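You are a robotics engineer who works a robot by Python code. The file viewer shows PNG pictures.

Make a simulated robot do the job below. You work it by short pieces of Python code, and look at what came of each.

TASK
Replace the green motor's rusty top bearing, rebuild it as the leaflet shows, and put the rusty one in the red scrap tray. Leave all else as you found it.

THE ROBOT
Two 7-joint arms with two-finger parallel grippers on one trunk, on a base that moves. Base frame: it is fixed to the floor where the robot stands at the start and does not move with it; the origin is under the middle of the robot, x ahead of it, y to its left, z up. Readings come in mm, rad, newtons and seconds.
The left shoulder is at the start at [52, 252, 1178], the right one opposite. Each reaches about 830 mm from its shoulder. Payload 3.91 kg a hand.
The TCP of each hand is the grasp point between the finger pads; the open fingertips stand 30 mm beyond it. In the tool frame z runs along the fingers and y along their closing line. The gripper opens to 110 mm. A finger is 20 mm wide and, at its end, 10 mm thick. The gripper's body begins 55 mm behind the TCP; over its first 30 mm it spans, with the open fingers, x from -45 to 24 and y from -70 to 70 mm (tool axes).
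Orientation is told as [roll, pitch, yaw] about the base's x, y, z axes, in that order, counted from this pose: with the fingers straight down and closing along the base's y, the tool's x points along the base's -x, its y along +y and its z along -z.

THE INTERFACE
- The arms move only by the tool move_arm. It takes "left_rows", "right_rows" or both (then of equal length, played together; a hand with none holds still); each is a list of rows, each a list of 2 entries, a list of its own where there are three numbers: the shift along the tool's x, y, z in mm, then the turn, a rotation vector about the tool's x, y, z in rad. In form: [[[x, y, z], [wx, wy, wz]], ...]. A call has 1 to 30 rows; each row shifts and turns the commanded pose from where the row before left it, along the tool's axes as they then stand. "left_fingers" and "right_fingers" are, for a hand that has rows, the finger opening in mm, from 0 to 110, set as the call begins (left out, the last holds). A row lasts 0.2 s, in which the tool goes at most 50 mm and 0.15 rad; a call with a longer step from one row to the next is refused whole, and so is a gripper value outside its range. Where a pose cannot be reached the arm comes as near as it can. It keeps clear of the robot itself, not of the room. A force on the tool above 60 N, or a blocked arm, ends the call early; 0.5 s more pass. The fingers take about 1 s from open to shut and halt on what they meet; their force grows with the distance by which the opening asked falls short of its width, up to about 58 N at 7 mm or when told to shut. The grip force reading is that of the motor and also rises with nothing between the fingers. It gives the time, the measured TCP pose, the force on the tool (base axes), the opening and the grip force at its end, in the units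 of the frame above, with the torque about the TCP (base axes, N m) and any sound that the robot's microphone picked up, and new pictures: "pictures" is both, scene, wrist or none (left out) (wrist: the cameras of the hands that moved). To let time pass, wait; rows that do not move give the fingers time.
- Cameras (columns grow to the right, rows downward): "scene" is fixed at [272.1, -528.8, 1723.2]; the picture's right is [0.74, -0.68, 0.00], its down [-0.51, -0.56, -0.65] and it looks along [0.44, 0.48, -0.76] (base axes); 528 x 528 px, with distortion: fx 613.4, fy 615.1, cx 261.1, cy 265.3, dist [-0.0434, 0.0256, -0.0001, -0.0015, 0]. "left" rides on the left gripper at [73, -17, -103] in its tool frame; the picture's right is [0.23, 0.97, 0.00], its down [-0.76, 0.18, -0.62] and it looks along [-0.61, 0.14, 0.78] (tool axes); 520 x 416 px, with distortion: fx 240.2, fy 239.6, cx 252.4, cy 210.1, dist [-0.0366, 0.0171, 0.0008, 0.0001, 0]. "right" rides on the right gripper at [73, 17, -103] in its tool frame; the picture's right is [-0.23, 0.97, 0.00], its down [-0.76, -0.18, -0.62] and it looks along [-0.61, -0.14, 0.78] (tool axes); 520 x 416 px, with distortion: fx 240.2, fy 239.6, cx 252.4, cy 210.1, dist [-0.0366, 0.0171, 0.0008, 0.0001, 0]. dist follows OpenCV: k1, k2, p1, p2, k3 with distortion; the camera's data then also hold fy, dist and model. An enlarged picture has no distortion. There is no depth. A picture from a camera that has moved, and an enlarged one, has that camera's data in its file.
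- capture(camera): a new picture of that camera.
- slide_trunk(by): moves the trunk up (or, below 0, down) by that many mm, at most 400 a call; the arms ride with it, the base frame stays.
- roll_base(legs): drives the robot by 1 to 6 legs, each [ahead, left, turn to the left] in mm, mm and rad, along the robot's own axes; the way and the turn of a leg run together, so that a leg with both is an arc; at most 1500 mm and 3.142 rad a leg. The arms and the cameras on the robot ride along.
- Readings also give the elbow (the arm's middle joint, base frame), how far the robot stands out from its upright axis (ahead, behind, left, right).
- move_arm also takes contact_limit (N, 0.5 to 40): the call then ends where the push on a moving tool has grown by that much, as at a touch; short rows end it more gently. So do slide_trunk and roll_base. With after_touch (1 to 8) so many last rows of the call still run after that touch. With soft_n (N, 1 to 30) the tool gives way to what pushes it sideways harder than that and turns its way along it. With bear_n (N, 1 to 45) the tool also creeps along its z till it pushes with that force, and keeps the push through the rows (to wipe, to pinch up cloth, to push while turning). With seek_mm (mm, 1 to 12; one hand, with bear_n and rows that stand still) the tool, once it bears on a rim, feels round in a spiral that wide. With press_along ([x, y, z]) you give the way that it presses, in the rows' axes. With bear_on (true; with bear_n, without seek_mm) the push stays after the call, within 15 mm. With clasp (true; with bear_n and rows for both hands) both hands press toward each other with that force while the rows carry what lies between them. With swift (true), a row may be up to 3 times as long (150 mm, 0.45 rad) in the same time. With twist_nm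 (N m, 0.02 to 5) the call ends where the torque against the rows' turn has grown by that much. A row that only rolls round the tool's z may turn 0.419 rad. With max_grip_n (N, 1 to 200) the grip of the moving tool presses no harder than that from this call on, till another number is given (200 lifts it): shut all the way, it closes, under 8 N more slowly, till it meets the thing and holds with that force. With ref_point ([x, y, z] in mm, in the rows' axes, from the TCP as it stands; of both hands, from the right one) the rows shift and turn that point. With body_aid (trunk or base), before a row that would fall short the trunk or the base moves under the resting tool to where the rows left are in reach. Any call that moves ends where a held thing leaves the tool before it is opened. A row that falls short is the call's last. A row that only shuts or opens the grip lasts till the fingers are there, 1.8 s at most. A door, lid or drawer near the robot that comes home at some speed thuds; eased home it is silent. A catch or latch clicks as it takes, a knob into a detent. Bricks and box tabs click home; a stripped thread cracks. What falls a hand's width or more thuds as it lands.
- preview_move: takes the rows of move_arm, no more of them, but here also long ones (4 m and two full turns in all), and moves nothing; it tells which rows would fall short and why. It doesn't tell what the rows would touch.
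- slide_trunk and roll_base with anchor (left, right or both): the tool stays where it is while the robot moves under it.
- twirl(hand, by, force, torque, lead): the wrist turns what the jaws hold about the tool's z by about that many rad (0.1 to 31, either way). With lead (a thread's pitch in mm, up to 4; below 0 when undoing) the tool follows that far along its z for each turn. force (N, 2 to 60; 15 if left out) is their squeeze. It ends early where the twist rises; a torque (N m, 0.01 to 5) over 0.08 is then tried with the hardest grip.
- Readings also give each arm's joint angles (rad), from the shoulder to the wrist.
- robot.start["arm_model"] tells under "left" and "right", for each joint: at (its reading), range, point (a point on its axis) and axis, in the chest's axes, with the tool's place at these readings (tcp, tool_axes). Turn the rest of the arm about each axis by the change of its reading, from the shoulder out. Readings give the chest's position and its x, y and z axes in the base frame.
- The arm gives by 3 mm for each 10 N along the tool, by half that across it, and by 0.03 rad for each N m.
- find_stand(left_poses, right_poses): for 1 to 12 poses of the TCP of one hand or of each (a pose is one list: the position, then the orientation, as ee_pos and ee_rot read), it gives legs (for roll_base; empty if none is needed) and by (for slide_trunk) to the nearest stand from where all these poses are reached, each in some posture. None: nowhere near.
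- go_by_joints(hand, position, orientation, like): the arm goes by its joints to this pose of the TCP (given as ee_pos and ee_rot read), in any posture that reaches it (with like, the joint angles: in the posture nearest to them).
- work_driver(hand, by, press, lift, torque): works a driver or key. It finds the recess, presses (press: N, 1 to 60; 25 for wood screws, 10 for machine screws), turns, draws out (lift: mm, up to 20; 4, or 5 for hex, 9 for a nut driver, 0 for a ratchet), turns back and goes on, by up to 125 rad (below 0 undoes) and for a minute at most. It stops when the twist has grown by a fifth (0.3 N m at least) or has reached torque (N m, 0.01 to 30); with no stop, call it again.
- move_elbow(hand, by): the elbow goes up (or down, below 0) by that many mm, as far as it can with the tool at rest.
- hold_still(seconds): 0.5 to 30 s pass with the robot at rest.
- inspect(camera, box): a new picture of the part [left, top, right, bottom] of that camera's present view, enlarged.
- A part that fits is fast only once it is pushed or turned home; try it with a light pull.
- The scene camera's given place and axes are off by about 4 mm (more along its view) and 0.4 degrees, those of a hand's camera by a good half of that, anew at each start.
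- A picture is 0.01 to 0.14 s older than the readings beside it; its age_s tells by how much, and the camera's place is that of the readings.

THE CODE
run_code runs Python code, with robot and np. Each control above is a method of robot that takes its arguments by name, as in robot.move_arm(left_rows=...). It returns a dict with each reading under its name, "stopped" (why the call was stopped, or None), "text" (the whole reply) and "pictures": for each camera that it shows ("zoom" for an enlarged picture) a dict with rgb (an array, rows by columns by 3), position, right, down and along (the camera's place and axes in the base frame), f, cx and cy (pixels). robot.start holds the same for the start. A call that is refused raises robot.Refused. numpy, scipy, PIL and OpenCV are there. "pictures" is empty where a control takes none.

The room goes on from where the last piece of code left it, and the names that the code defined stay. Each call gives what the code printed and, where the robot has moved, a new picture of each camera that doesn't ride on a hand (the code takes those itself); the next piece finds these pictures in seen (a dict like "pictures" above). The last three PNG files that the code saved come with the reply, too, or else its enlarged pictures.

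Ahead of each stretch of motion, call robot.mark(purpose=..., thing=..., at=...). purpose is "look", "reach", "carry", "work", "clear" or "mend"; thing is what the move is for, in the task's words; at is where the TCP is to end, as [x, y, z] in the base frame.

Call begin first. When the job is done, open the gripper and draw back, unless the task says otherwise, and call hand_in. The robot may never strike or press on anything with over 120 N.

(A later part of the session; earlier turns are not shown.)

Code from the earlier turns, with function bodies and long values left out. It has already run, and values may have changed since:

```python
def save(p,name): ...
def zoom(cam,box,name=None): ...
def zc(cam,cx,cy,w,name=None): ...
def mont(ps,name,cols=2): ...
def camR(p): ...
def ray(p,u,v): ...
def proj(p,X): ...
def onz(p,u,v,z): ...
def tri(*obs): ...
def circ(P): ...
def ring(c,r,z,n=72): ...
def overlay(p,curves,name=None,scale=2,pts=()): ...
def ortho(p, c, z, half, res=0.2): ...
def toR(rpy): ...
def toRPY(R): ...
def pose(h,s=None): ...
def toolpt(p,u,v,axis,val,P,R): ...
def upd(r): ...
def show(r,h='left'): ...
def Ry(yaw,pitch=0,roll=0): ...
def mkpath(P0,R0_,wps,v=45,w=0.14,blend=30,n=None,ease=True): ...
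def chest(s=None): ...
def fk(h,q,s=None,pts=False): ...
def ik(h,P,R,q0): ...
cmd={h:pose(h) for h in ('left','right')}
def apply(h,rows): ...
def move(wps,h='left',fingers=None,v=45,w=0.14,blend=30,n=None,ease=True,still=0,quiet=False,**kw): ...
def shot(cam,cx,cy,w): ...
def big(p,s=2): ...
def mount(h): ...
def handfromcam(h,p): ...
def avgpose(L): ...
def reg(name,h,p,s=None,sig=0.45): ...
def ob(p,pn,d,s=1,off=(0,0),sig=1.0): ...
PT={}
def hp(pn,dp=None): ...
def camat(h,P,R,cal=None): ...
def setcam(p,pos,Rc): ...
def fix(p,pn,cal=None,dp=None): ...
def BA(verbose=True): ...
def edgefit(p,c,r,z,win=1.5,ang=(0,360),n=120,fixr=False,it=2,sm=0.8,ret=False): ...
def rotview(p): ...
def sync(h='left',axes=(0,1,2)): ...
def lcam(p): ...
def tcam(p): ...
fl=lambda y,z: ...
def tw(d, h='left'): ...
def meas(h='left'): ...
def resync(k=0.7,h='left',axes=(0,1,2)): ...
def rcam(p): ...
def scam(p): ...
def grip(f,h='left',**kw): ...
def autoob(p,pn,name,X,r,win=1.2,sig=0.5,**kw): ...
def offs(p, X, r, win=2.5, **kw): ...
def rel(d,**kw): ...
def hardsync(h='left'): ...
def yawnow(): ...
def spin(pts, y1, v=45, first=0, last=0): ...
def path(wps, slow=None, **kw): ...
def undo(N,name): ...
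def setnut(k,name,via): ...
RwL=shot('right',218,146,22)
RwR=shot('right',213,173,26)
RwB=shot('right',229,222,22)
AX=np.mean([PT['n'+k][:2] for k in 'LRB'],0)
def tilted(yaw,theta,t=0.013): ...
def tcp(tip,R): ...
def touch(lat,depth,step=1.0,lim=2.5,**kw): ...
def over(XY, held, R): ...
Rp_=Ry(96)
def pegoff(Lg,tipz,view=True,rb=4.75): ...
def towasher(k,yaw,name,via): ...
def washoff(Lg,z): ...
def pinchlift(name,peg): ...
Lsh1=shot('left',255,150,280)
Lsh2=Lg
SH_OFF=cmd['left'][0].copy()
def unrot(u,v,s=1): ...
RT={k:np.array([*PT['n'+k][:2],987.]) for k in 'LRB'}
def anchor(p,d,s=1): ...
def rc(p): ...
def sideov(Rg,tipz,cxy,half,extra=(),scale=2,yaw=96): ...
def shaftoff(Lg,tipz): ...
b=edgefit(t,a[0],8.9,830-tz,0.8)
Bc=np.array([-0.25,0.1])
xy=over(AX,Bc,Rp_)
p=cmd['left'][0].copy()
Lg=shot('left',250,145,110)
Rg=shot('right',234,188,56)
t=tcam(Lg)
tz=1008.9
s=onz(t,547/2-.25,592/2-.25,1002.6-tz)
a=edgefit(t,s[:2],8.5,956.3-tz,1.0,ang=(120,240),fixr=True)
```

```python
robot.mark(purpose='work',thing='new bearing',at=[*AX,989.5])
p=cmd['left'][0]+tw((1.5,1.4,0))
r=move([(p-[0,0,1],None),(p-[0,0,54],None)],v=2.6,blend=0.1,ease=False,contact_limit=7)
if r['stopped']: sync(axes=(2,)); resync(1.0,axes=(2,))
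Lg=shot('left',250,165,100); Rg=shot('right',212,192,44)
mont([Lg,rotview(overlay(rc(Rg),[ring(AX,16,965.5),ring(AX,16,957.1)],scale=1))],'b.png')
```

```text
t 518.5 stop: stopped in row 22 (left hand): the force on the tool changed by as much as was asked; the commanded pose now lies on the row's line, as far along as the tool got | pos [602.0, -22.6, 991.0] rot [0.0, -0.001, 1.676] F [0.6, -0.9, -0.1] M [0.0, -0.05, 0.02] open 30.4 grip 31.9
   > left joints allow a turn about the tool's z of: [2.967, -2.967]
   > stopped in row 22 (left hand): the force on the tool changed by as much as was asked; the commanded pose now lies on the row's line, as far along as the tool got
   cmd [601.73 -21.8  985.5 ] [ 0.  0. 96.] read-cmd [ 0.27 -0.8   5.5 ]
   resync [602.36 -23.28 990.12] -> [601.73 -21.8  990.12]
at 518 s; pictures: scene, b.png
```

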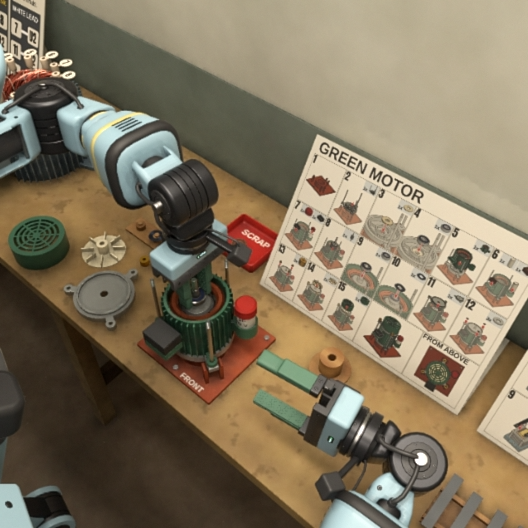

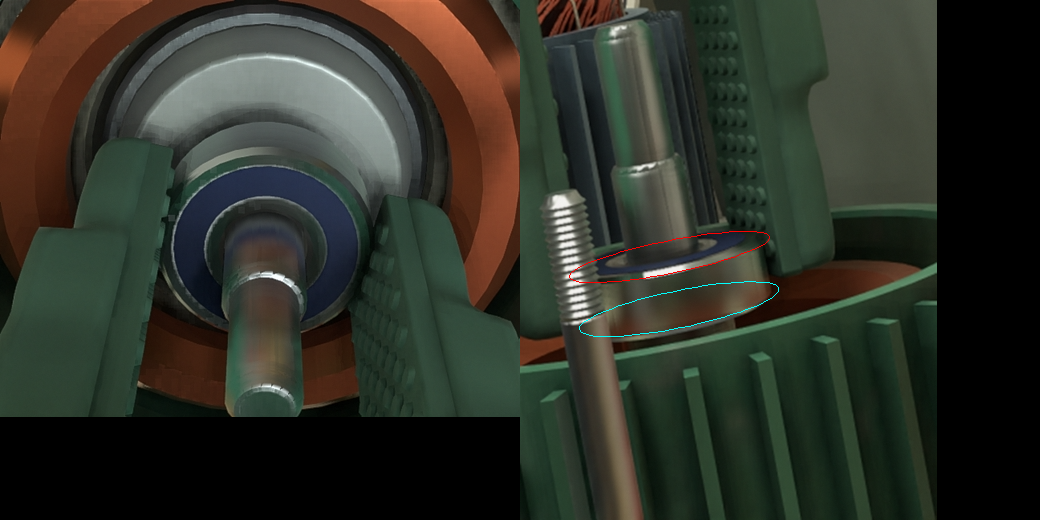

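```python
robot.mark(purpose='clear',thing='new bearing',at=[*AX,1045])
grip(40)
Rg=shot('right',212,192,44)
robot.mark(purpose='reach',thing='wave washer',at=[*PT['p4'][:2],863.5])
p=cmd['left'][0].copy(); W4=np.array([693.9,233.6])
move([(p+[0,0,14],None)],v=8)
r=path([(p+[0,0,72],None),([680,180,1045],Rp_),([*W4,930],None),([*W4,885],None)],slow=[*W4,866.5],blend=30,v=42)
Lg=shot('left',250,160,90); tz=lcam(Lg)['hand'][0][2]-30; t=tcam(Lg); a=edgefit(t,(0,0),15.3,836.2-tz,2,it=3); print(tz,a)
mont([Lg,rotview(overlay(rc(Rg),[ring(AX,16,965.5),ring(AX,16,957.1)],scale=1))],'b.png')
```

```text
t 519.0 stop: None | pos [601.1, -22.0, 989.6] rot [0.0, -0.001, 1.676] F [-0.1, -0.1, -0.6] M [-0.01, 0.02, 0.0] open 39.8 grip 0.0
   > left joints allow a turn about the tool's z of: [2.967, -2.967]
t 520.1 stop: None | pos [601.8, -21.4, 1004.4] rot [0.0, -0.001, 1.676] F [-0.1, -0.4, -0.6] M [0.0, -0.01, -0.03] open 39.8 grip 0.0
   > left joints allow a turn about the tool's z of: [2.967, -2.793]
   cmd [ 601.73  -21.8  1004.12] [ 0.  0. 96.] read-cmd [0.07 0.4  0.28]
t 523.8 stop: None | pos [693.3, 231.1, 866.5] rot [0.002, -0.001, 1.676] F [0.2, 0.0, -0.1] M [-0.01, 0.02, 0.02] open 39.8 grip 0.1
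   > left joints allow a turn about the tool's z of: [2.443, -3.491]
   cmd [693.9 233.6 866.5] [ 0.  0. 96.] read-cmd [-0.6 -2.5  0. ] elbow [484.7, 450.2, 1114.2] rows 18
836.6317243270264 (array([2.99, 0.09]), 15.61, 0.163, 119)
at 524 s; pictures: scene, b.png
```

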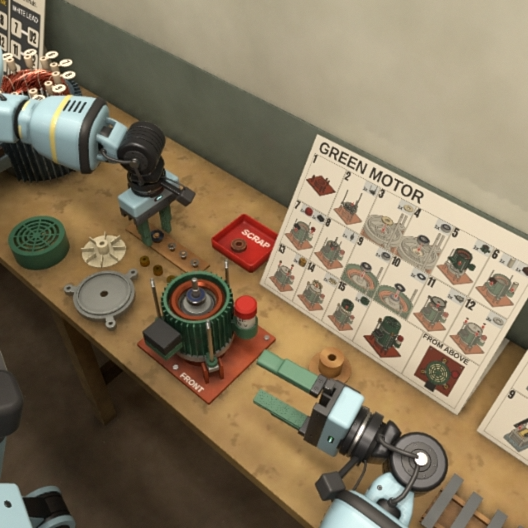

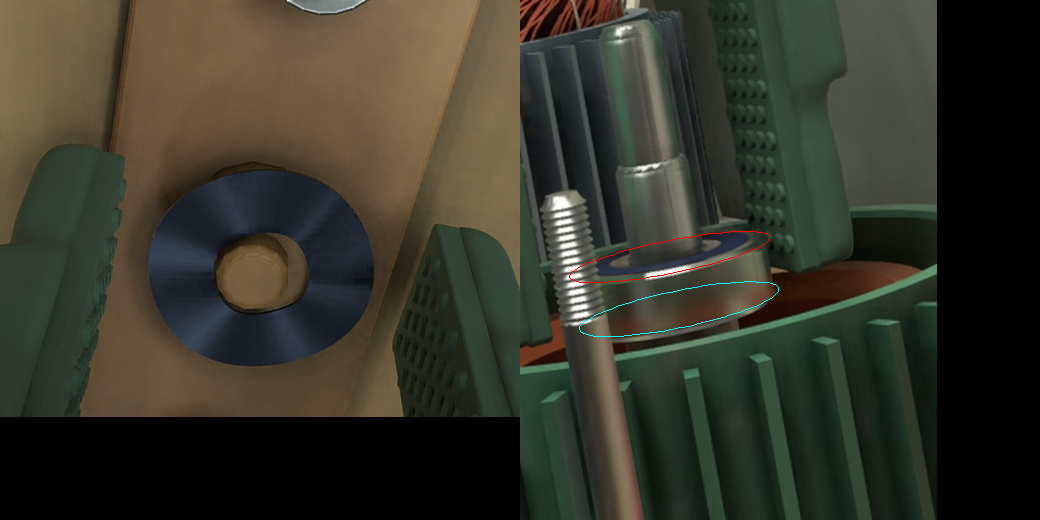

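```python
r=rel((2.0,0.0,-2.3),n=2)
r=grip(0,max_grip_n=10)
Lg=shot('left',250,160,90); tz=lcam(Lg)['hand'][0][2]-30; t=tcam(Lg); a=edgefit(t,(0,0),15.3,836.5-tz,2,it=3); print(tz,a); WWz=836.5-tz; WW=a[0]
if 29<r['left_opening']<32:
    robot.mark(purpose='carry',thing='wave washer',at=[*AX,996.5])
    p=cmd['left'][0].copy(); xy=over(AX,WW,Rp_)
    move([(p+[0,0,12],None)],v=4)
    r=path([(p+[0,0,60],None),([670,170,1058],None),([*xy,1066],Rp_),([*xy,1050],None)],slow=[*xy,1035],blend=40,v=38)
    Lg2=shot('left',250,150,90); Rg=shot('right',236,188,44); tz=lcam(Lg2)['hand'][0][2]-30; t=tcam(Lg2); print(tz)
    mont([Lg,Lg2,sideov(Rg,tz,AX,15.9,extra=[ring(AX,4,1002.6)],scale=1)],'b.png',3)
```

```text
t 524.5 stop: None | pos [694.8, 234.9, 864.7] rot [0.0, -0.001, 1.676] F [0.3, 0.8, 0.0] M [0.02, 0.0, 0.02] open 39.8 grip 0.1
   > left joints allow a turn about the tool's z of: [2.443, -3.491]
   cmd [693.69 235.59 864.2 ] [ 0.  0. 96.] read-cmd [ 1.11 -0.69  0.5 ]
t 525.7 stop: None | pos [694.8, 235.0, 864.7] rot [0.0, -0.001, 1.676] F [-0.1, -0.4, -0.1] M [-0.03, 0.0, 0.0] open 30.4 grip 11.0
   > left joints allow a turn about the tool's z of: [2.443, -3.491]
834.7013981509758 (array([-0.01,  0.06]), 15.69, 0.198, 118)
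t 527.2 stop: None | pos [693.9, 236.2, 877.7] rot [0.0, -0.001, 1.676] F [0.3, -1.1, -0.6] M [-0.04, 0.0, 0.0] open 30.4 grip 11.2
   > left joints allow a turn about the tool's z of: [2.443, -3.491]
   cmd [693.69 235.59 876.2 ] [ 0.  0. 96.] read-cmd [0.21 0.61 1.5 ]
t 530.8 stop: None | pos [603.7, -26.3, 1034.7] rot [0.0, -0.001, 1.676] F [0.5, 0.1, -0.9] M [0.02, -0.01, 0.0] open 30.4 grip 11.3
   > left joints allow a turn about the tool's z of: [2.967, -2.793]
   cmd [ 603.27  -23.39 1035.  ] [ 0.  0. 96.] read-cmd [ 0.43 -2.91 -0.3 ] elbow [578.6, 279.7, 1189.8] rows 17
1004.417434493992
at 531 s; pictures: scene, b.png
```

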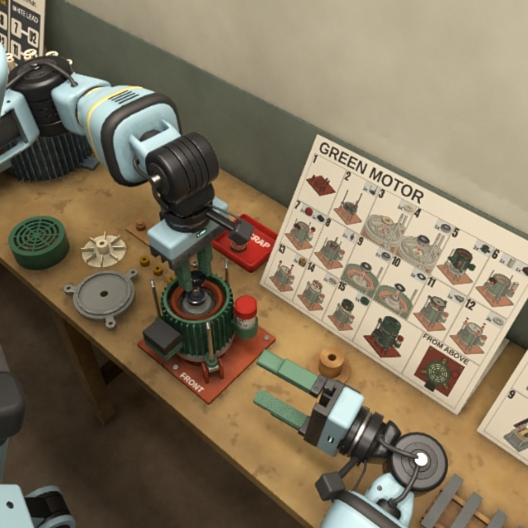

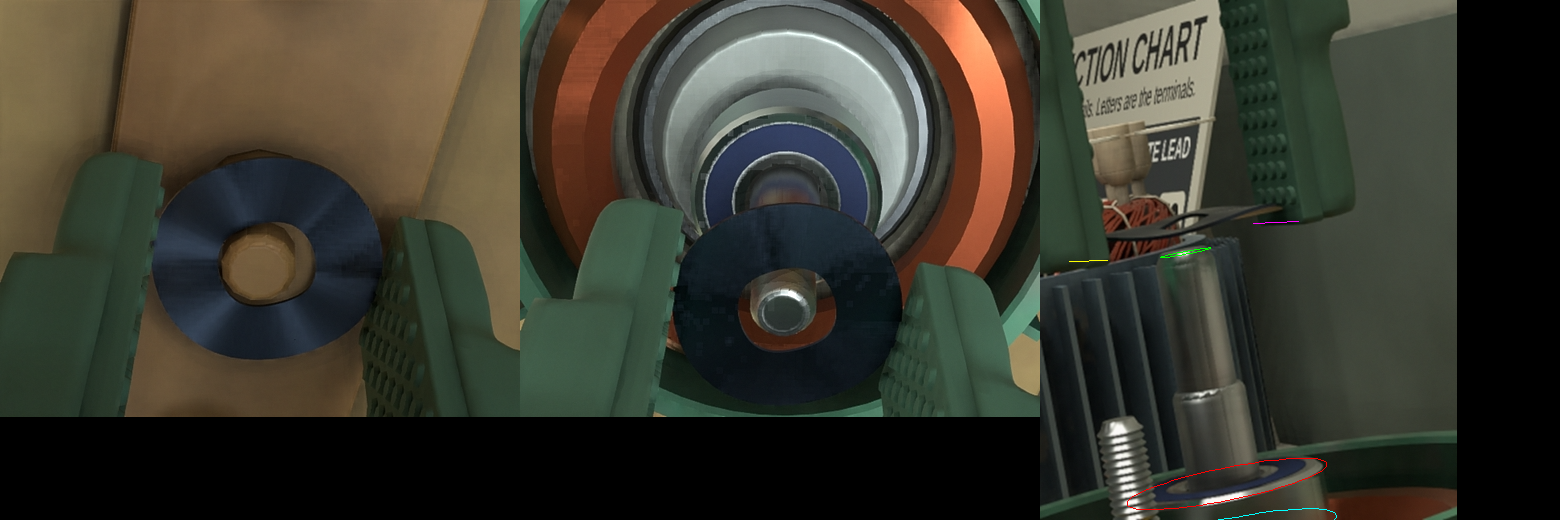

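```python
tz=1004.5
a=edgefit(t,(2,0),13.45,966.4-tz,2.5,ang=(110,250),it=3); print('seal',a)
print('tip',onz(t,783-520,314,1002.6-tz))
w=edgefit(t,(0,0),15.4,2.0,1.5,it=2); print('washer',w, onz(t,787-520,309,2.0))
```

```text
seal (array([6.49, 0.94]), 17.18, 0.524, 117)
tip [ 2.95  0.33 -1.9 ]
washer (array([0.14, 0.24]), 15.59, 0.155, 97) [-0.1   0.23  2.  ]
at 531 s; pictures: none, as the robot has not moved
```

```python
robot.mark(purpose='work',thing='wave washer',at=[*AX,996.5])
p=cmd['left'][0]+tw((2.5,0.1,0))
r=move([(p,None),(p-[0,0,22],None)],v=2.6,blend=0.1,ease=False,contact_limit=4)
Lg=shot('left',250,160,90); Rg=shot('right',222,190,36); tz=lcam(Lg)['hand'][0][2]-30; t=tcam(Lg); print(tz)
print('seal',edgefit(t,(0,0),13.45,966.4-tz,1.2,ang=(150,230),it=2,fixr=True))
mont([overlay(t,[ring((0,0.2),4,1002.6-tz),ring((0,0.2),13.45,966.4-tz)],scale=1),sideov(Rg,tz,AX,15.9,scale=1)],'b.png',2)
```

```text
t 533.1 stop: None | pos [603.7, -23.9, 1012.7] rot [0.0, -0.001, 1.676] F [-0.1, 0.0, -0.4] M [0.0, 0.0, -0.01] open 30.4 grip 11.4
   > left joints allow a turn about the tool's z of: [2.967, -2.793]
   cmd [ 602.91  -20.91 1013.  ] [ 0.  0. 96.] read-cmd [ 0.79 -2.99 -0.3 ]
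982.3636125611762
seal (array([-0.07,  0.45]), 13.45, 0.046, 120)
at 533 s; pictures: scene, b.png
```

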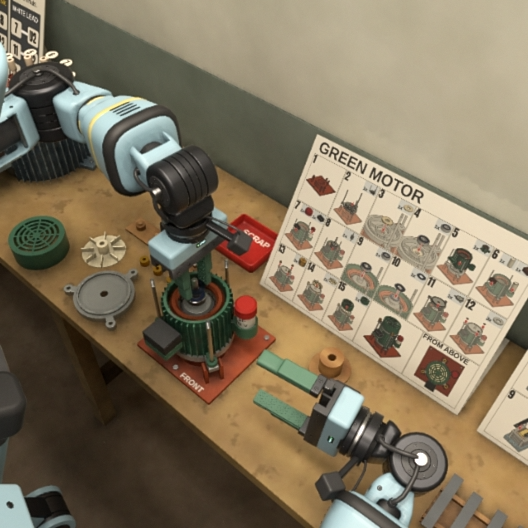

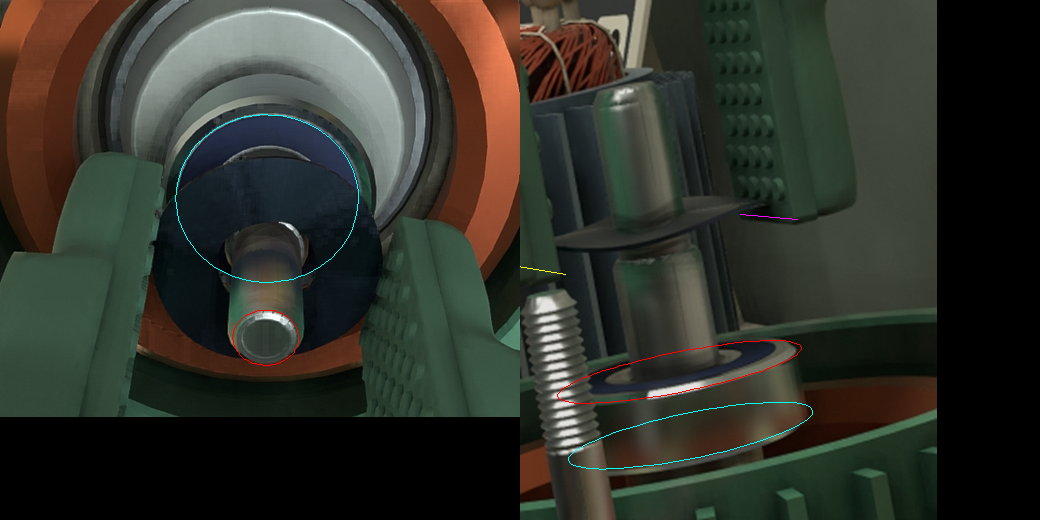

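```python
r=move([(cmd['left'][0]-[0,0,15.2],None)],v=2.2,ease=False,contact_limit=4)
if r['stopped']: sync(axes=(2,)); resync(1.0,axes=(2,))
Lg=shot('left',250,160,90); Rg=shot('right',214,192,36); tz=lcam(Lg)['hand'][0][2]-30; t=tcam(Lg); print(tz)
mont([Lg,sideov(Rg,tz,AX,15.9,scale=1)],'b.png',2)
```

```text
t 534.8 stop: None | pos [603.0, -22.0, 996.0] rot [0.002, -0.001, 1.676] F [0.8, 0.4, -0.1] M [-0.02, -0.01, 0.03] open 30.4 grip 11.4
   > left joints allow a turn about the tool's z of: [2.967, -2.793]
   cmd [602.91 -20.91 997.8 ] [ 0.  0. 96.] read-cmd [ 0.09 -1.09 -1.8 ]
966.6616832243662
at 535 s; pictures: scene, b.png
```

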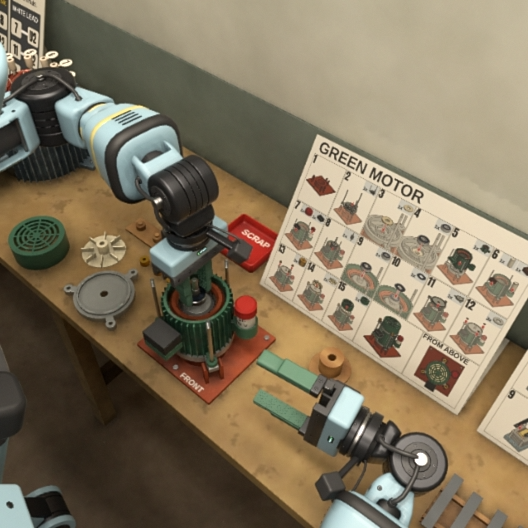

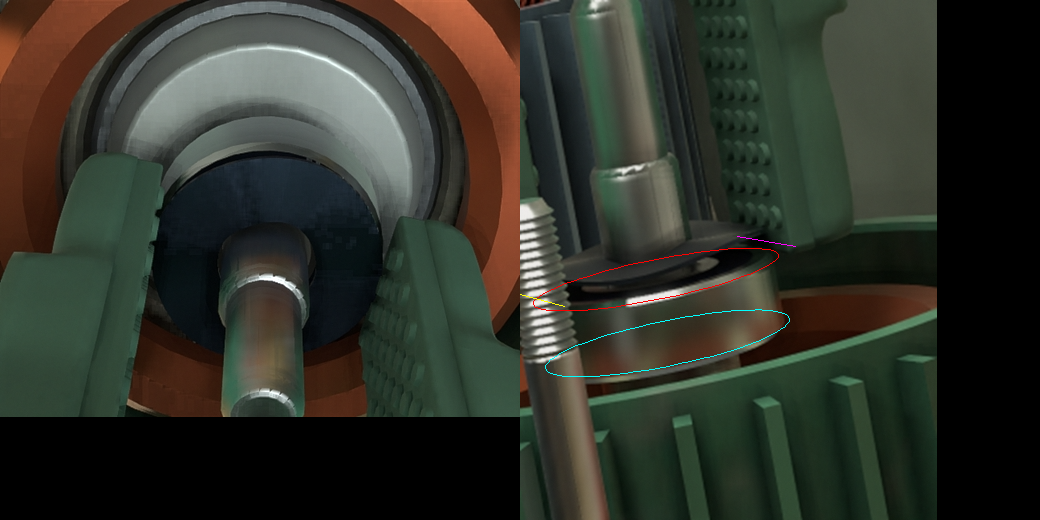

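```python
robot.mark(purpose='clear',thing='wave washer',at=[*AX,1045])
grip(40)
resync(0.6)
p=cmd['left'][0].copy()
move([(p+[0,0,50],None)],v=16)
Rg=shot('right',214,192,36); Lg=shot('left',250,130,100)
robot.mark(purpose='reach',thing='top end shield',at=SH_OFF.tolist())
r=path([(p+[-3,10,62],None),([550,165,1040],Ry(35)),([*SH_OFF[:2],950],Ry(6.5)),([*SH_OFF[:2],892],None)],slow=[*SH_OFF[:2],876],blend=40,fingers=106)
Lg2=shot('left',255,150,280); tz=lcam(Lg2)['hand'][0][2]-30; t=tcam(Lg2); print(tz,edgefit(t,(0,0),55.4,836.3-tz,2.5,it=3),np.degrees(toRPY(lcam(Lg2)['hand'][1])))
mont([Lg,rotview(Rg),Lg2],'b.png',3)
```

```text
t 535.4 stop: None | pos [603.0, -22.0, 996.0] rot [0.002, -0.001, 1.676] F [0.1, -0.6, 0.9] M [-0.01, -0.01, 0.0] open 40.2 grip 0.0
   > left joints allow a turn about the tool's z of: [2.967, -2.793]
   resync [603.41 -23.3  996.66] -> [603.21 -22.34 997.12]
t 537.0 stop: None | pos [601.6, -22.5, 1047.1] rot [0.002, -0.001, 1.676] F [0.0, -0.1, 0.8] M [0.01, 0.02, -0.02] open 40.2 grip 0.0
   > left joints allow a turn about the tool's z of: [2.967, -2.793]
   cmd [ 603.21  -22.34 1047.12] [ 0.  0. 96.] read-cmd [-1.61 -0.16 -0.02]
t 541.2 stop: None | pos [535.3, 182.1, 876.2] rot [0.003, 0.005, 0.118] F [0.0, 0.8, -1.1] M [0.0, 0.01, 0.01] open 106.1 grip 0.0
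   > left joints allow a turn about the tool's z of: [1.396, -4.712]
   cmd [535.45 180.43 876.  ] [0.  0.  6.5] read-cmd [-0.15  1.67  0.2 ] elbow [459.8, 473.9, 1117.4] rows 20
845.673755128876 (array([-0.77, -0.69]), 55.18, 0.083, 110) [0.1  0.29 6.72]
at 541 s; pictures: scene, b.png
```

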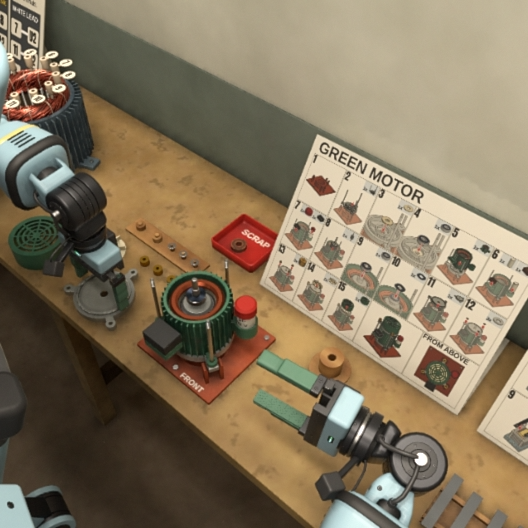

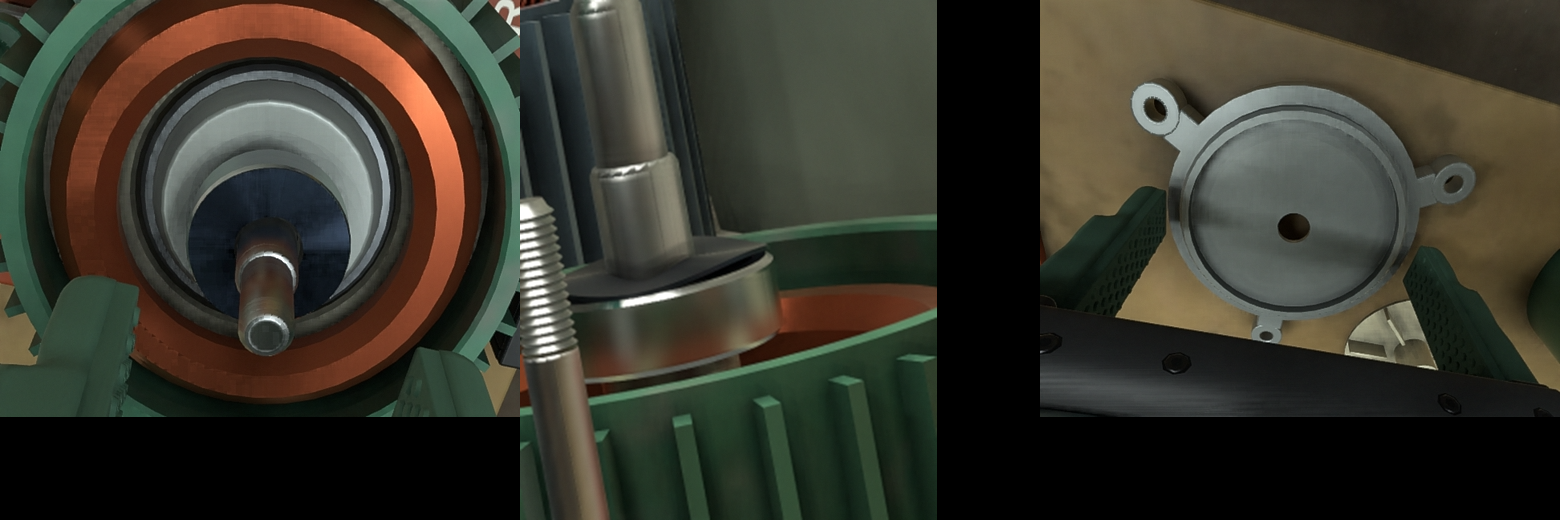

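```python
r=touch((-0.1,-0.4),13,step=1.5,lim=3)
if r['stopped'] and cmd['left'][0][2]<868:
    r=rel((0,0,-0.4),n=1,fingers=0,max_grip_n=45,still=3)
SHg=meas(); print(SHg[0],np.degrees(toRPY(SHg[1])))
def lugs(p,z=0.0,guess=None):
    t=tcam(p); out={}
    for k,a in (('L',120),('R',240)):
        g=(70*np.cos(np.radians(a))-0.4,70*np.sin(np.radians(a))) if guess is None else guess[k]
        out[k]=edgefit(t,g,8.5,z,1.5,it=3,ang=(a-100,a+100))
    out['C']=edgefit(t,(-0.4,0),7,z,1.5,it=3); out['F']=edgefit(t,(0,0),55.4,z,1.5)
    return out
Lsh4=shot('left',255,150,280)
for p in (Lsh1,Lsh2,Lsh4): print(lugs(p))
Lz1=shot('left',150,85,60); Lz2=shot('left',368,135,60)
mont([Lsh4,Lz1,Lz2],'b.png',3)
```

```text
t 543.5 stop: stopped in row 9 (left hand): the force on the tool changed by as much as was asked; the commanded pose now lies on the row's line, as far along as the tool got | pos [535.0, 180.3, 867.1] rot [0.003, 0.003, 0.118] F [0.4, -0.2, 1.1] M [-0.03, -0.02, -0.02] open 106.1 grip 0.0
   > left joints allow a turn about the tool's z of: [1.396, -4.712]
   > stopped in row 9 (left hand): the force on the tool changed by as much as was asked; the commanded pose now lies on the row's line, as far along as the tool got
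   cmd [535.39 180.02 863.  ] [0.  0.  6.5] read-cmd [-0.39  0.28  4.1 ]
   resync [534.87 179.6  866.01] -> [535.39 180.02 866.01]
t 545.0 stop: None | pos [534.8, 180.5, 865.0] rot [0.002, -0.001, 0.117] F [0.1, 1.4, 3.2] M [-0.15, 0.01, 0.01] open 99.3 grip 39.7
   > left joints allow a turn about the tool's z of: [1.396, -4.712]
   cmd [535.39 180.02 865.61] [0.  0.  6.5] read-cmd [-0.59  0.48 -0.61]
[535.29 179.78 865.73] [ 0.07 -0.05  6.71]
{'L': (array([-35.33,  59.52]), 8.49, 0.048, 106), 'R': (array([-35.04, -60.08]), 8.49, 0.05, 120), 'C': (array([-0.42, -0.15]), 7.3, 0.006, 82), 'F': (array([-0.47, -0.18]), 55.41, 0.087, 105)}
{'L': (array([-35.33,  59.55]), 8.5, 0.053, 120), 'R': (array([-35.12, -60.14]), 8.44, 0.046, 120), 'C': (array([-0.4, -0.2]), 7.29, 0.05, 118), 'F': (array([-0.47, -0.17]), 55.39, 0.091, 98)}
{'L': (array([-34.6 ,  60.02]), 8.66, 0.051, 120), 'R': (array([-34.94, -59.95]), 8.41, 0.048, 120), 'C': (array([-0.61, -0.3 ]), 6.7, 0.136, 120), 'F': (array([ 0.13, -0.13]), 55.51, 0.059, 110)}
at 545 s; pictures: scene, b.png
```

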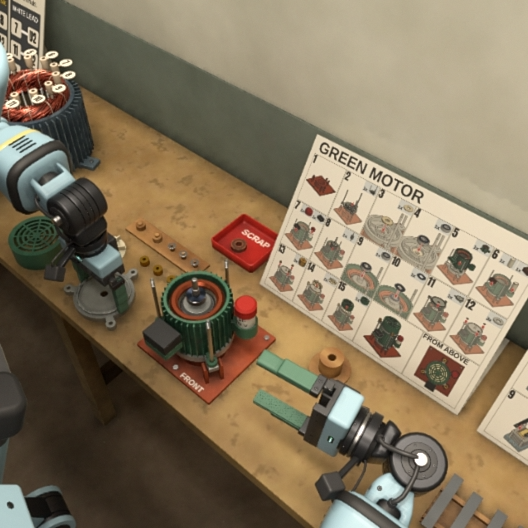

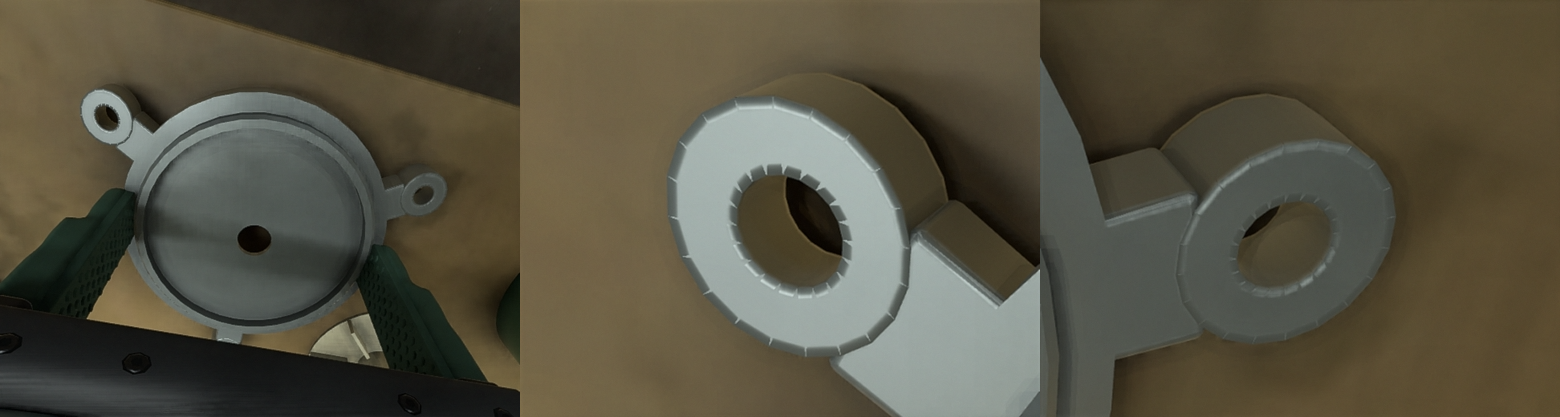

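```python
robot.mark(purpose='carry',thing='top end shield',at=[*AX,1004.5])
Rs=Ry(6.45); p=cmd['left'][0].copy(); xy=over(AX,(0.1,0),Rs)
move([(p+[0,0,12],None)],v=5)
r=path([(p+[0,0,190],None),([*xy,1075],Rs),([*xy,1058],None)],slow=[*xy,1042],blend=50,v=35)
Lg=shot('left',255,150,280); Rg=shot('right',232,188,100); P_,R_=lcam(Lg)['hand']; tz=P_[2]-30; print(P_,np.degrees(toRPY(R_)),lugs(Lg))
Lz1=shot('left',165,85,70); Lz2=shot('left',355,125,70); Lz3=shot('left',250,165,40)
mont([Lg,rotview(Rg),Lz3,Lz1,Lz2],'b.png',3)
```

```text
t 546.4 stop: None | pos [536.6, 179.7, 878.3] rot [0.002, -0.001, 0.117] F [-0.9, 0.2, -1.7] M [-0.01, -0.01, -0.04] open 99.7 grip 40.1
   > left joints allow a turn about the tool's z of: [1.396, -4.712]
   cmd [535.39 180.02 877.61] [0.  0.  6.5] read-cmd [ 1.21 -0.32  0.69]
t 550.5 stop: None | pos [602.5, -24.4, 1040.1] rot [0.002, -0.001, 0.117] F [-0.2, 0.9, -2.6] M [0.03, 0.03, -0.01] open 99.3 grip 38.8
   > left joints allow a turn about the tool's z of: [1.571, -4.363]
   cmd [ 603.11  -23.42 1042.  ] [0.   0.   6.45] read-cmd [-0.61 -0.98 -1.9 ] elbow [577.2, 278.9, 1183.3] rows 19
[ 602.24  -24.35 1039.73] [0.12 0.   6.69] {'L': (array([-34.66,  59.55]), 8.46, 0.049, 120), 'R': (array([-35.01, -59.88]), 8.42, 0.046, 120), 'C': (array([ 0.04, -0.22]), 7.28, 0.05, 116), 'F': (array([ 0.03, -0.16]), 55.41, 0.095, 99)}
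at 551 s; pictures: scene, b.png
```

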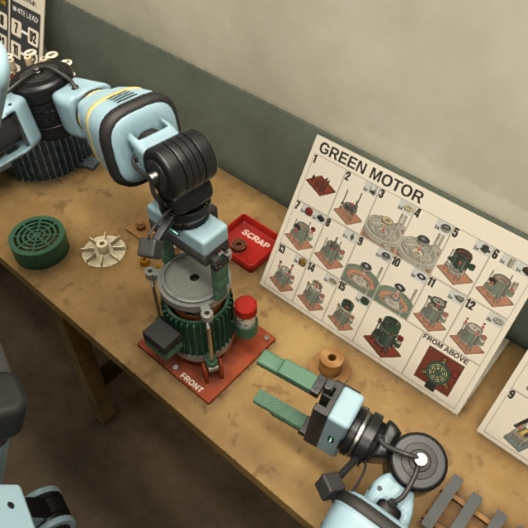

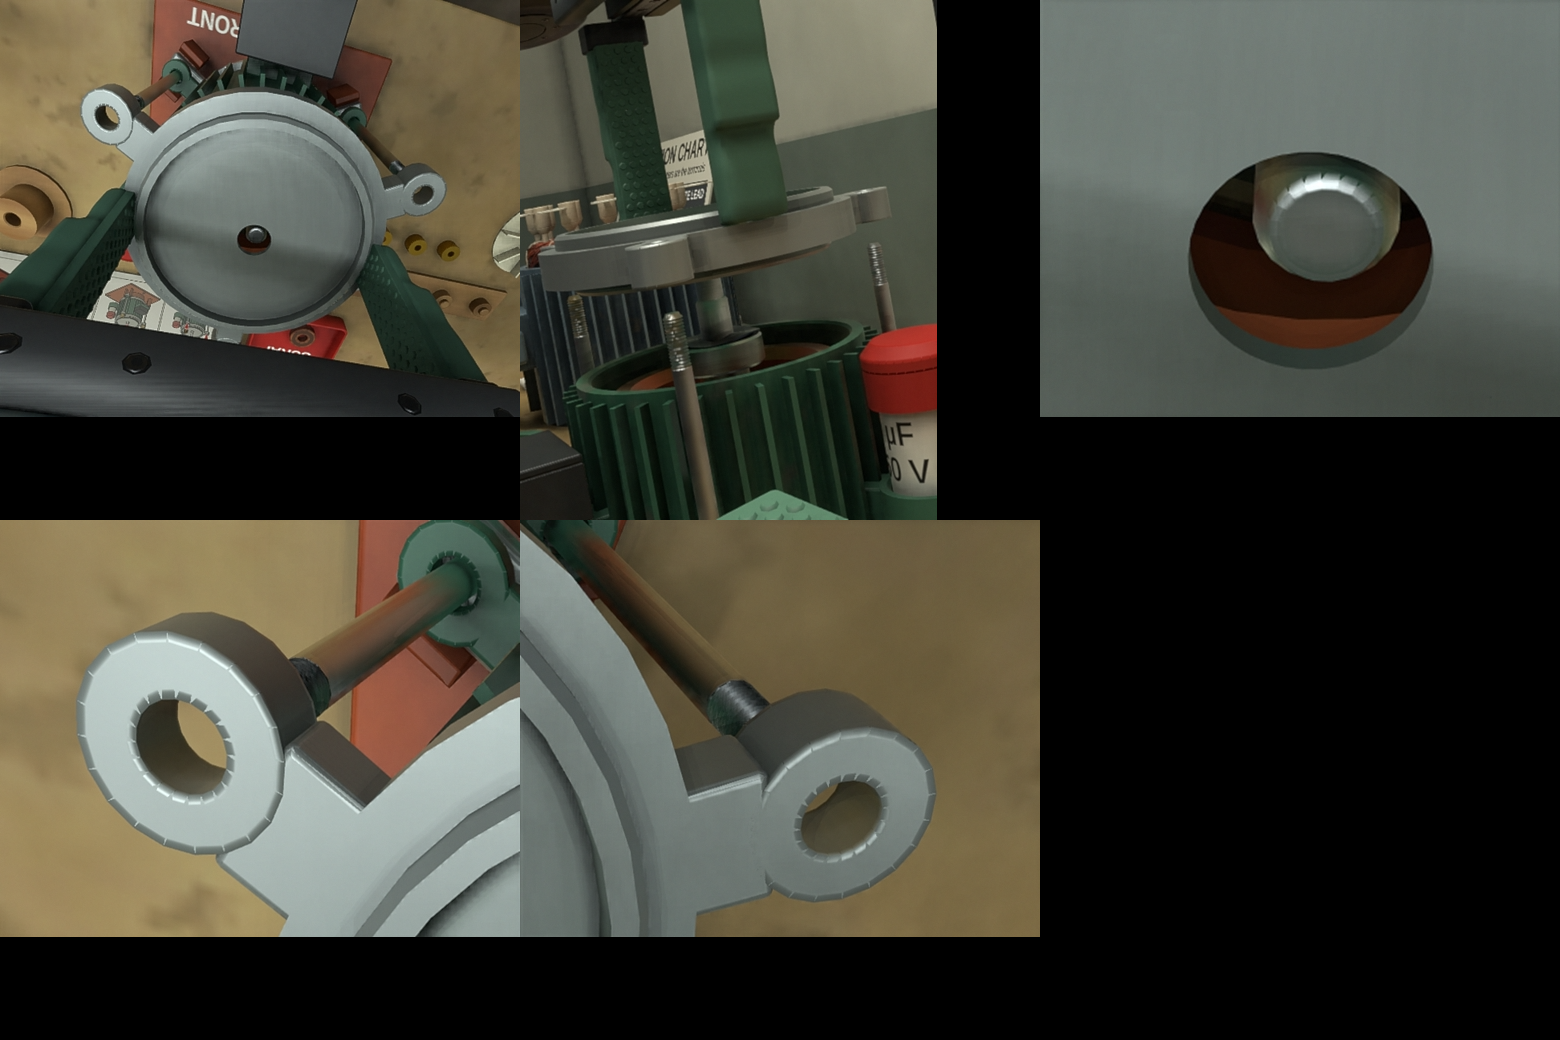

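```python
for z in (1009,1010,1011): print(z,onz(tcam(Lz3),287,229,1002.6-z))
Sg=shot('scene',190,295,100)
tz=1010.0
def lugcur(d,z): return [ring(PT['n'+k][:2]+d,9,zz) for k in 'LRB' for zz in (z-0.5,z-11.5)]
d=-tw(onz(tcam(Lz3),287,229,1002.6-tz)*[1,1,0]-[0.04,-0.2,0])[:2]; print(d)
Rg=shot('right',234,186,84)
mont([rotview(overlay(rc(Rg),lugcur(d,tz)+[ring(RT[k],2,987) for k in 'LRB'])),overlay(scam(Sg),lugcur(d,tz))],'b.png')
```

```text
1009 [ 1.07  1.19 -6.4 ]
1010 [ 1.6   1.31 -7.4 ]
1011 [ 2.13  1.43 -8.4 ]
[-1.38 -1.68]
at 551 s; pictures: none, as the robot has not moved
```

View /workdir/runs/start0/b.png

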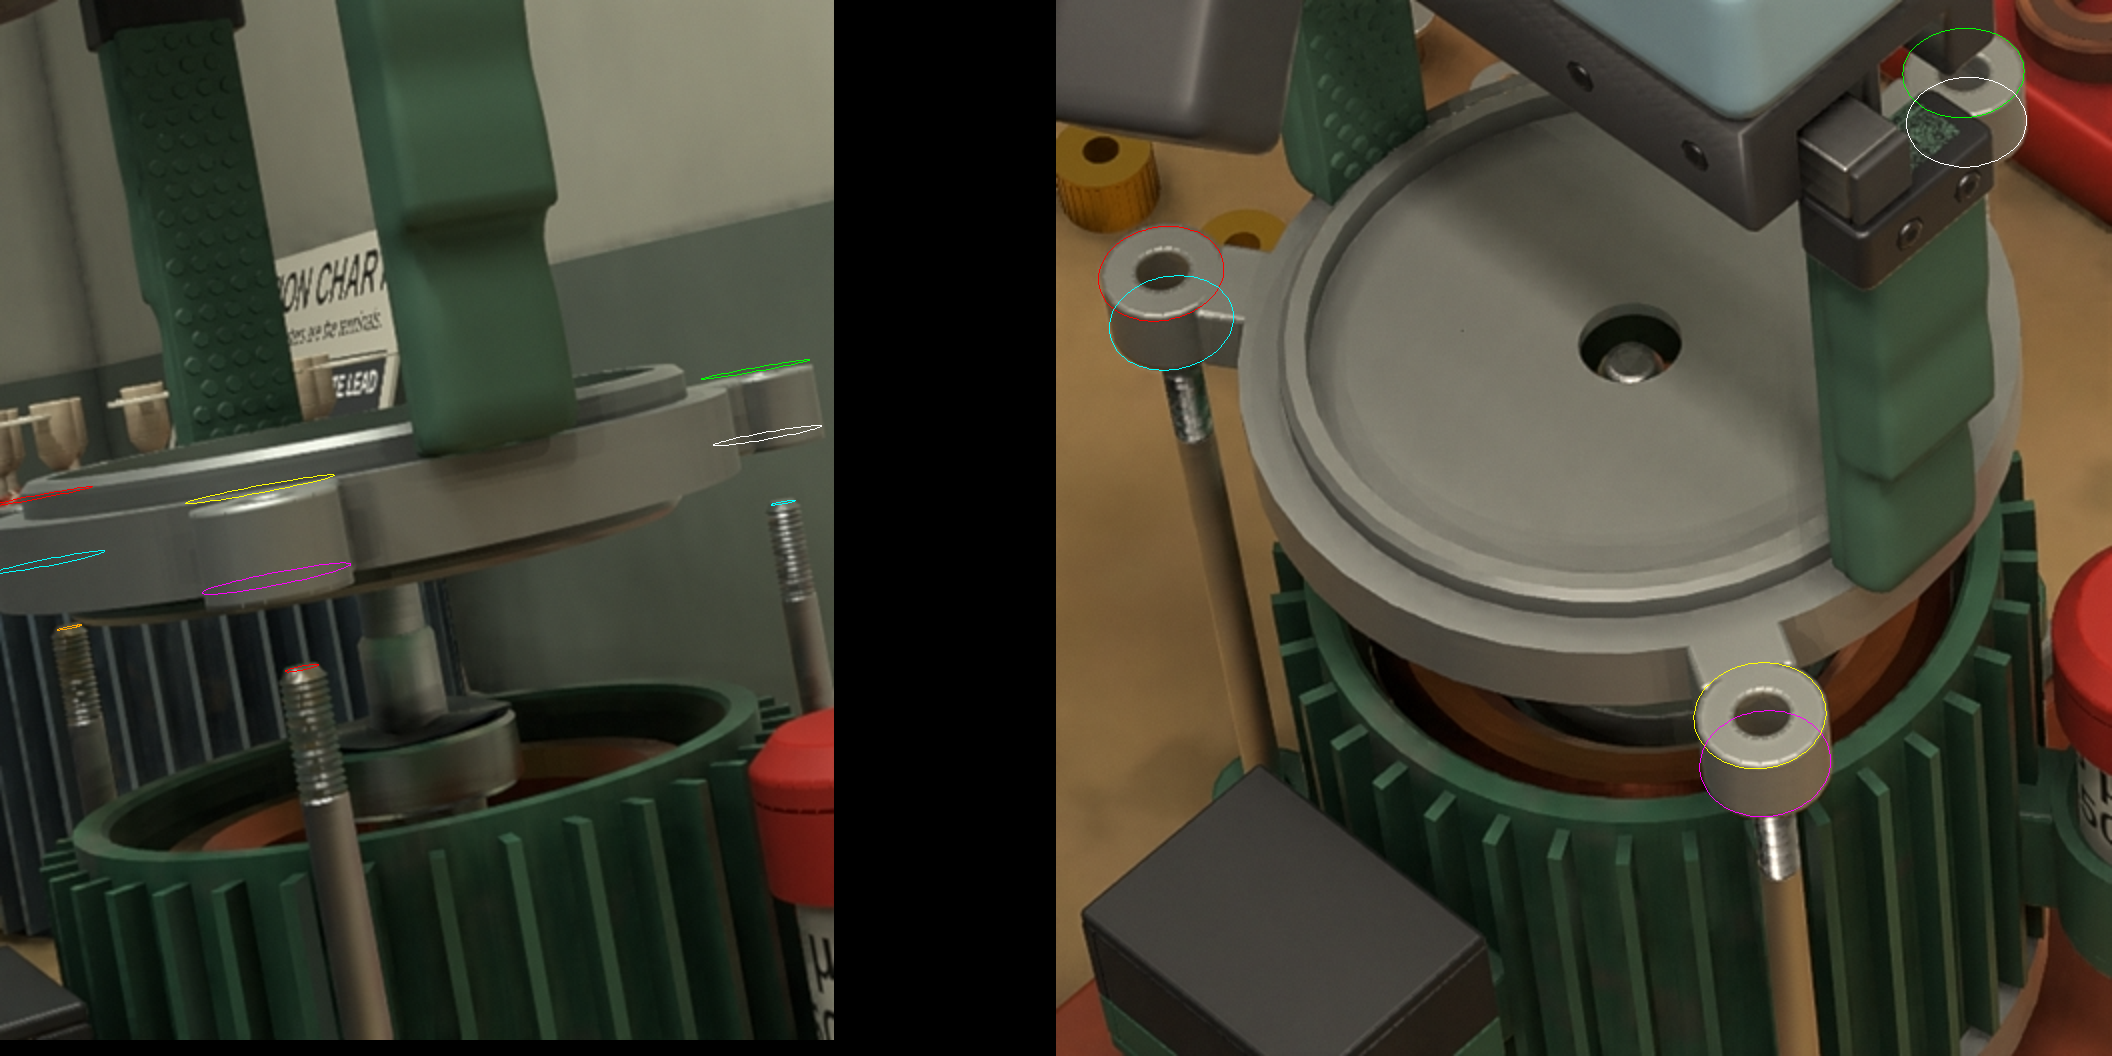

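```python
robot.mark(purpose='work',thing='top end shield',at=[*AX,1004.5])
p=cmd['left'][0]+tw((0.8,1.1,0))
r=move([(p-[0,0,2],None),(p-[0,0,39],None)],v=2.0,blend=0.1,ease=False,contact_limit=8)
if r['stopped']: sync(axes=(2,)); resync(1.0,axes=(2,))
Lg=shot('left',255,150,280); Rg=shot('right',222,188,90); print(lugs(Lg))
mont([Lg,rotview(overlay(rc(Rg),lugcur(np.zeros(2),974.4),scale=1))],'b.png')
```

```text
t 554.9 stop: None | pos [603.3, -23.5, 1003.7] rot [0.0, 0.001, 0.112] F [-3.4, -0.5, 4.4] M [-0.39, -0.08, 0.1] open 99.3 grip 39.2
   > left joints allow a turn about the tool's z of: [1.396, -4.363]
   cmd [ 603.78  -22.23 1003.  ] [0.   0.   6.45] read-cmd [-0.48 -1.27  0.7 ]
{'L': (array([-34.34,  59.32]), 8.85, 0.054, 112), 'R': (array([-35.  , -59.82]), 8.42, 0.048, 119), 'C': (array([-0.24, -0.23]), 7.21, 0.042, 86), 'F': (array([-0.03, -0.17]), 55.41, 0.075, 102)}
at 555 s; pictures: scene, b.png
```

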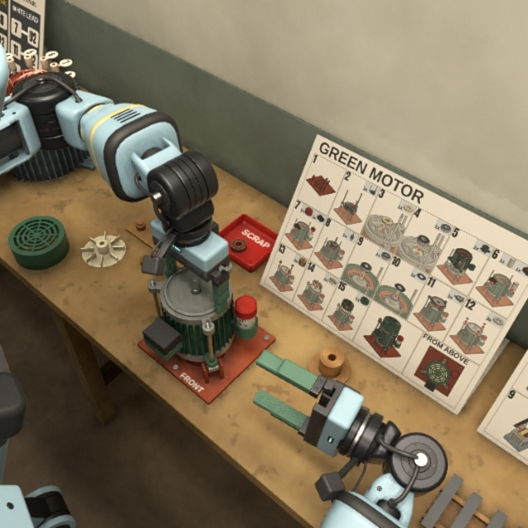

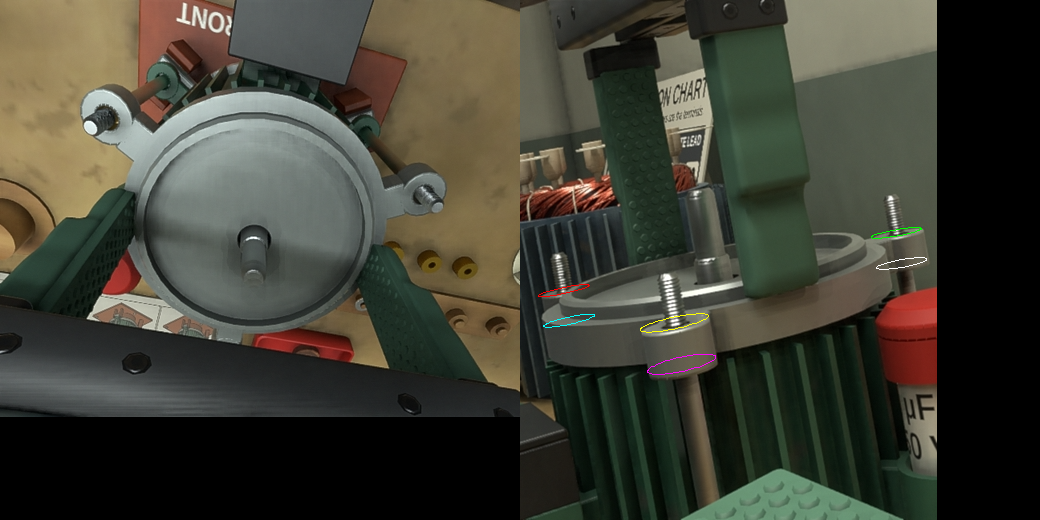

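```python
robot.mark(purpose='clear',thing='top end shield',at=[*AX,1045])
grip(107)
A=shot('right',218,146,22); B=shot('right',213,173,26); C=shot('right',229,222,22)
mont([rotview(x) for x in (RwL,RwR,RwB,A,B,C)],'b.png',3)
```

```text
t 556.4 stop: None | pos [603.3, -23.6, 1004.0] rot [0.002, -0.001, 0.113] F [-0.3, 0.4, -0.2] M [-0.01, 0.01, 0.01] open 107.2 grip 0.0
   > left joints allow a turn about the tool's z of: [1.396, -4.363]
at 556 s; pictures: scene, b.png
```

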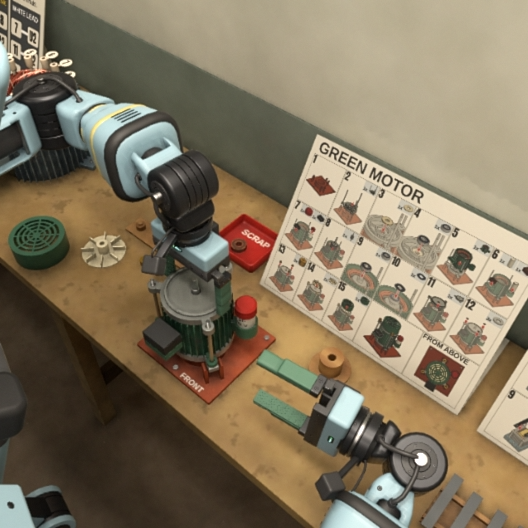

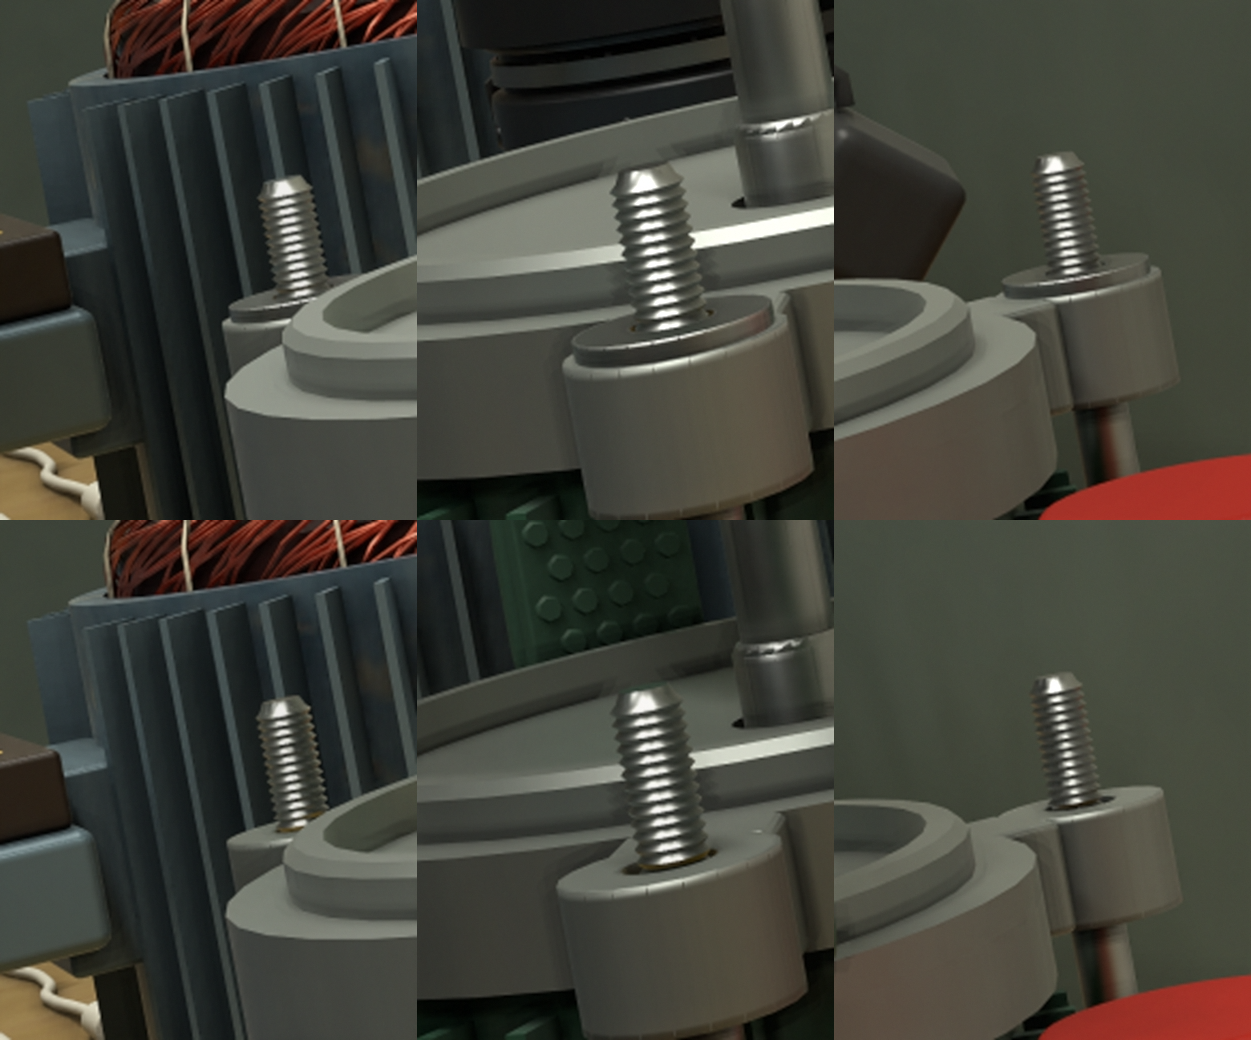

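```python
resync(0.7)
def topeg(peg,name,pre,fingers=24):
    robot.mark(purpose='reach',thing=name,at=[*PT[peg][:2],863.5])
    xy=PT[peg][:2]
    path(pre+[([*xy,940],Rp_),([*xy,885],None)],slow=[*xy,867],blend=40,fingers=fingers)
    Lg=shot('left',250,160,60); tz=lcam(Lg)['hand'][0][2]-30
    c,ov=washoff(Lg,836.7-tz); return c,tz,ov
p=cmd['left'][0].copy()
move([(p+[0,0,42],None)],v=16)
c,tz,ov=topeg('p2','right washer',[(p+[5,10,54],None),([690,140,1040],Ry(70))])
save(ov,'b.png')
```

```text
resync [ 603.65  -23.54 1004.29] -> [ 603.69  -23.15 1003.9 ]
t 557.6 stop: None | pos [603.4, -22.5, 1044.0] rot [0.003, -0.001, 0.113] F [0.7, -0.7, -0.5] M [-0.01, 0.02, -0.02] open 107.2 grip 0.1
   > left joints allow a turn about the tool's z of: [1.571, -4.363]
   cmd [ 603.69  -23.15 1045.9 ] [0.   0.   6.45] read-cmd [-0.29  0.65 -1.9 ]
t 561.9 stop: None | pos [702.4, 160.9, 865.8] rot [0.003, -0.003, 1.674] F [0.5, 0.0, 0.4] M [0.04, 0.04, 0.0] open 24.0 grip 0.0
   > left joints allow a turn about the tool's z of: [2.443, -3.491]
   cmd [703.1  159.56 867.  ] [ 0.  0. 96.] read-cmd [-0.7   1.34 -1.2 ] elbow [524.5, 402.3, 1106.6] rows 20
washer (array([-1.03, -1.82]), 7.9, 0.073, 119) (array([-1.07, -1.94]), 7.76, 0.034, 120) hand [703.03 159.7  865.46] [ 0.13 -0.2  95.87]
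at 562 s; pictures: scene, b.png
```

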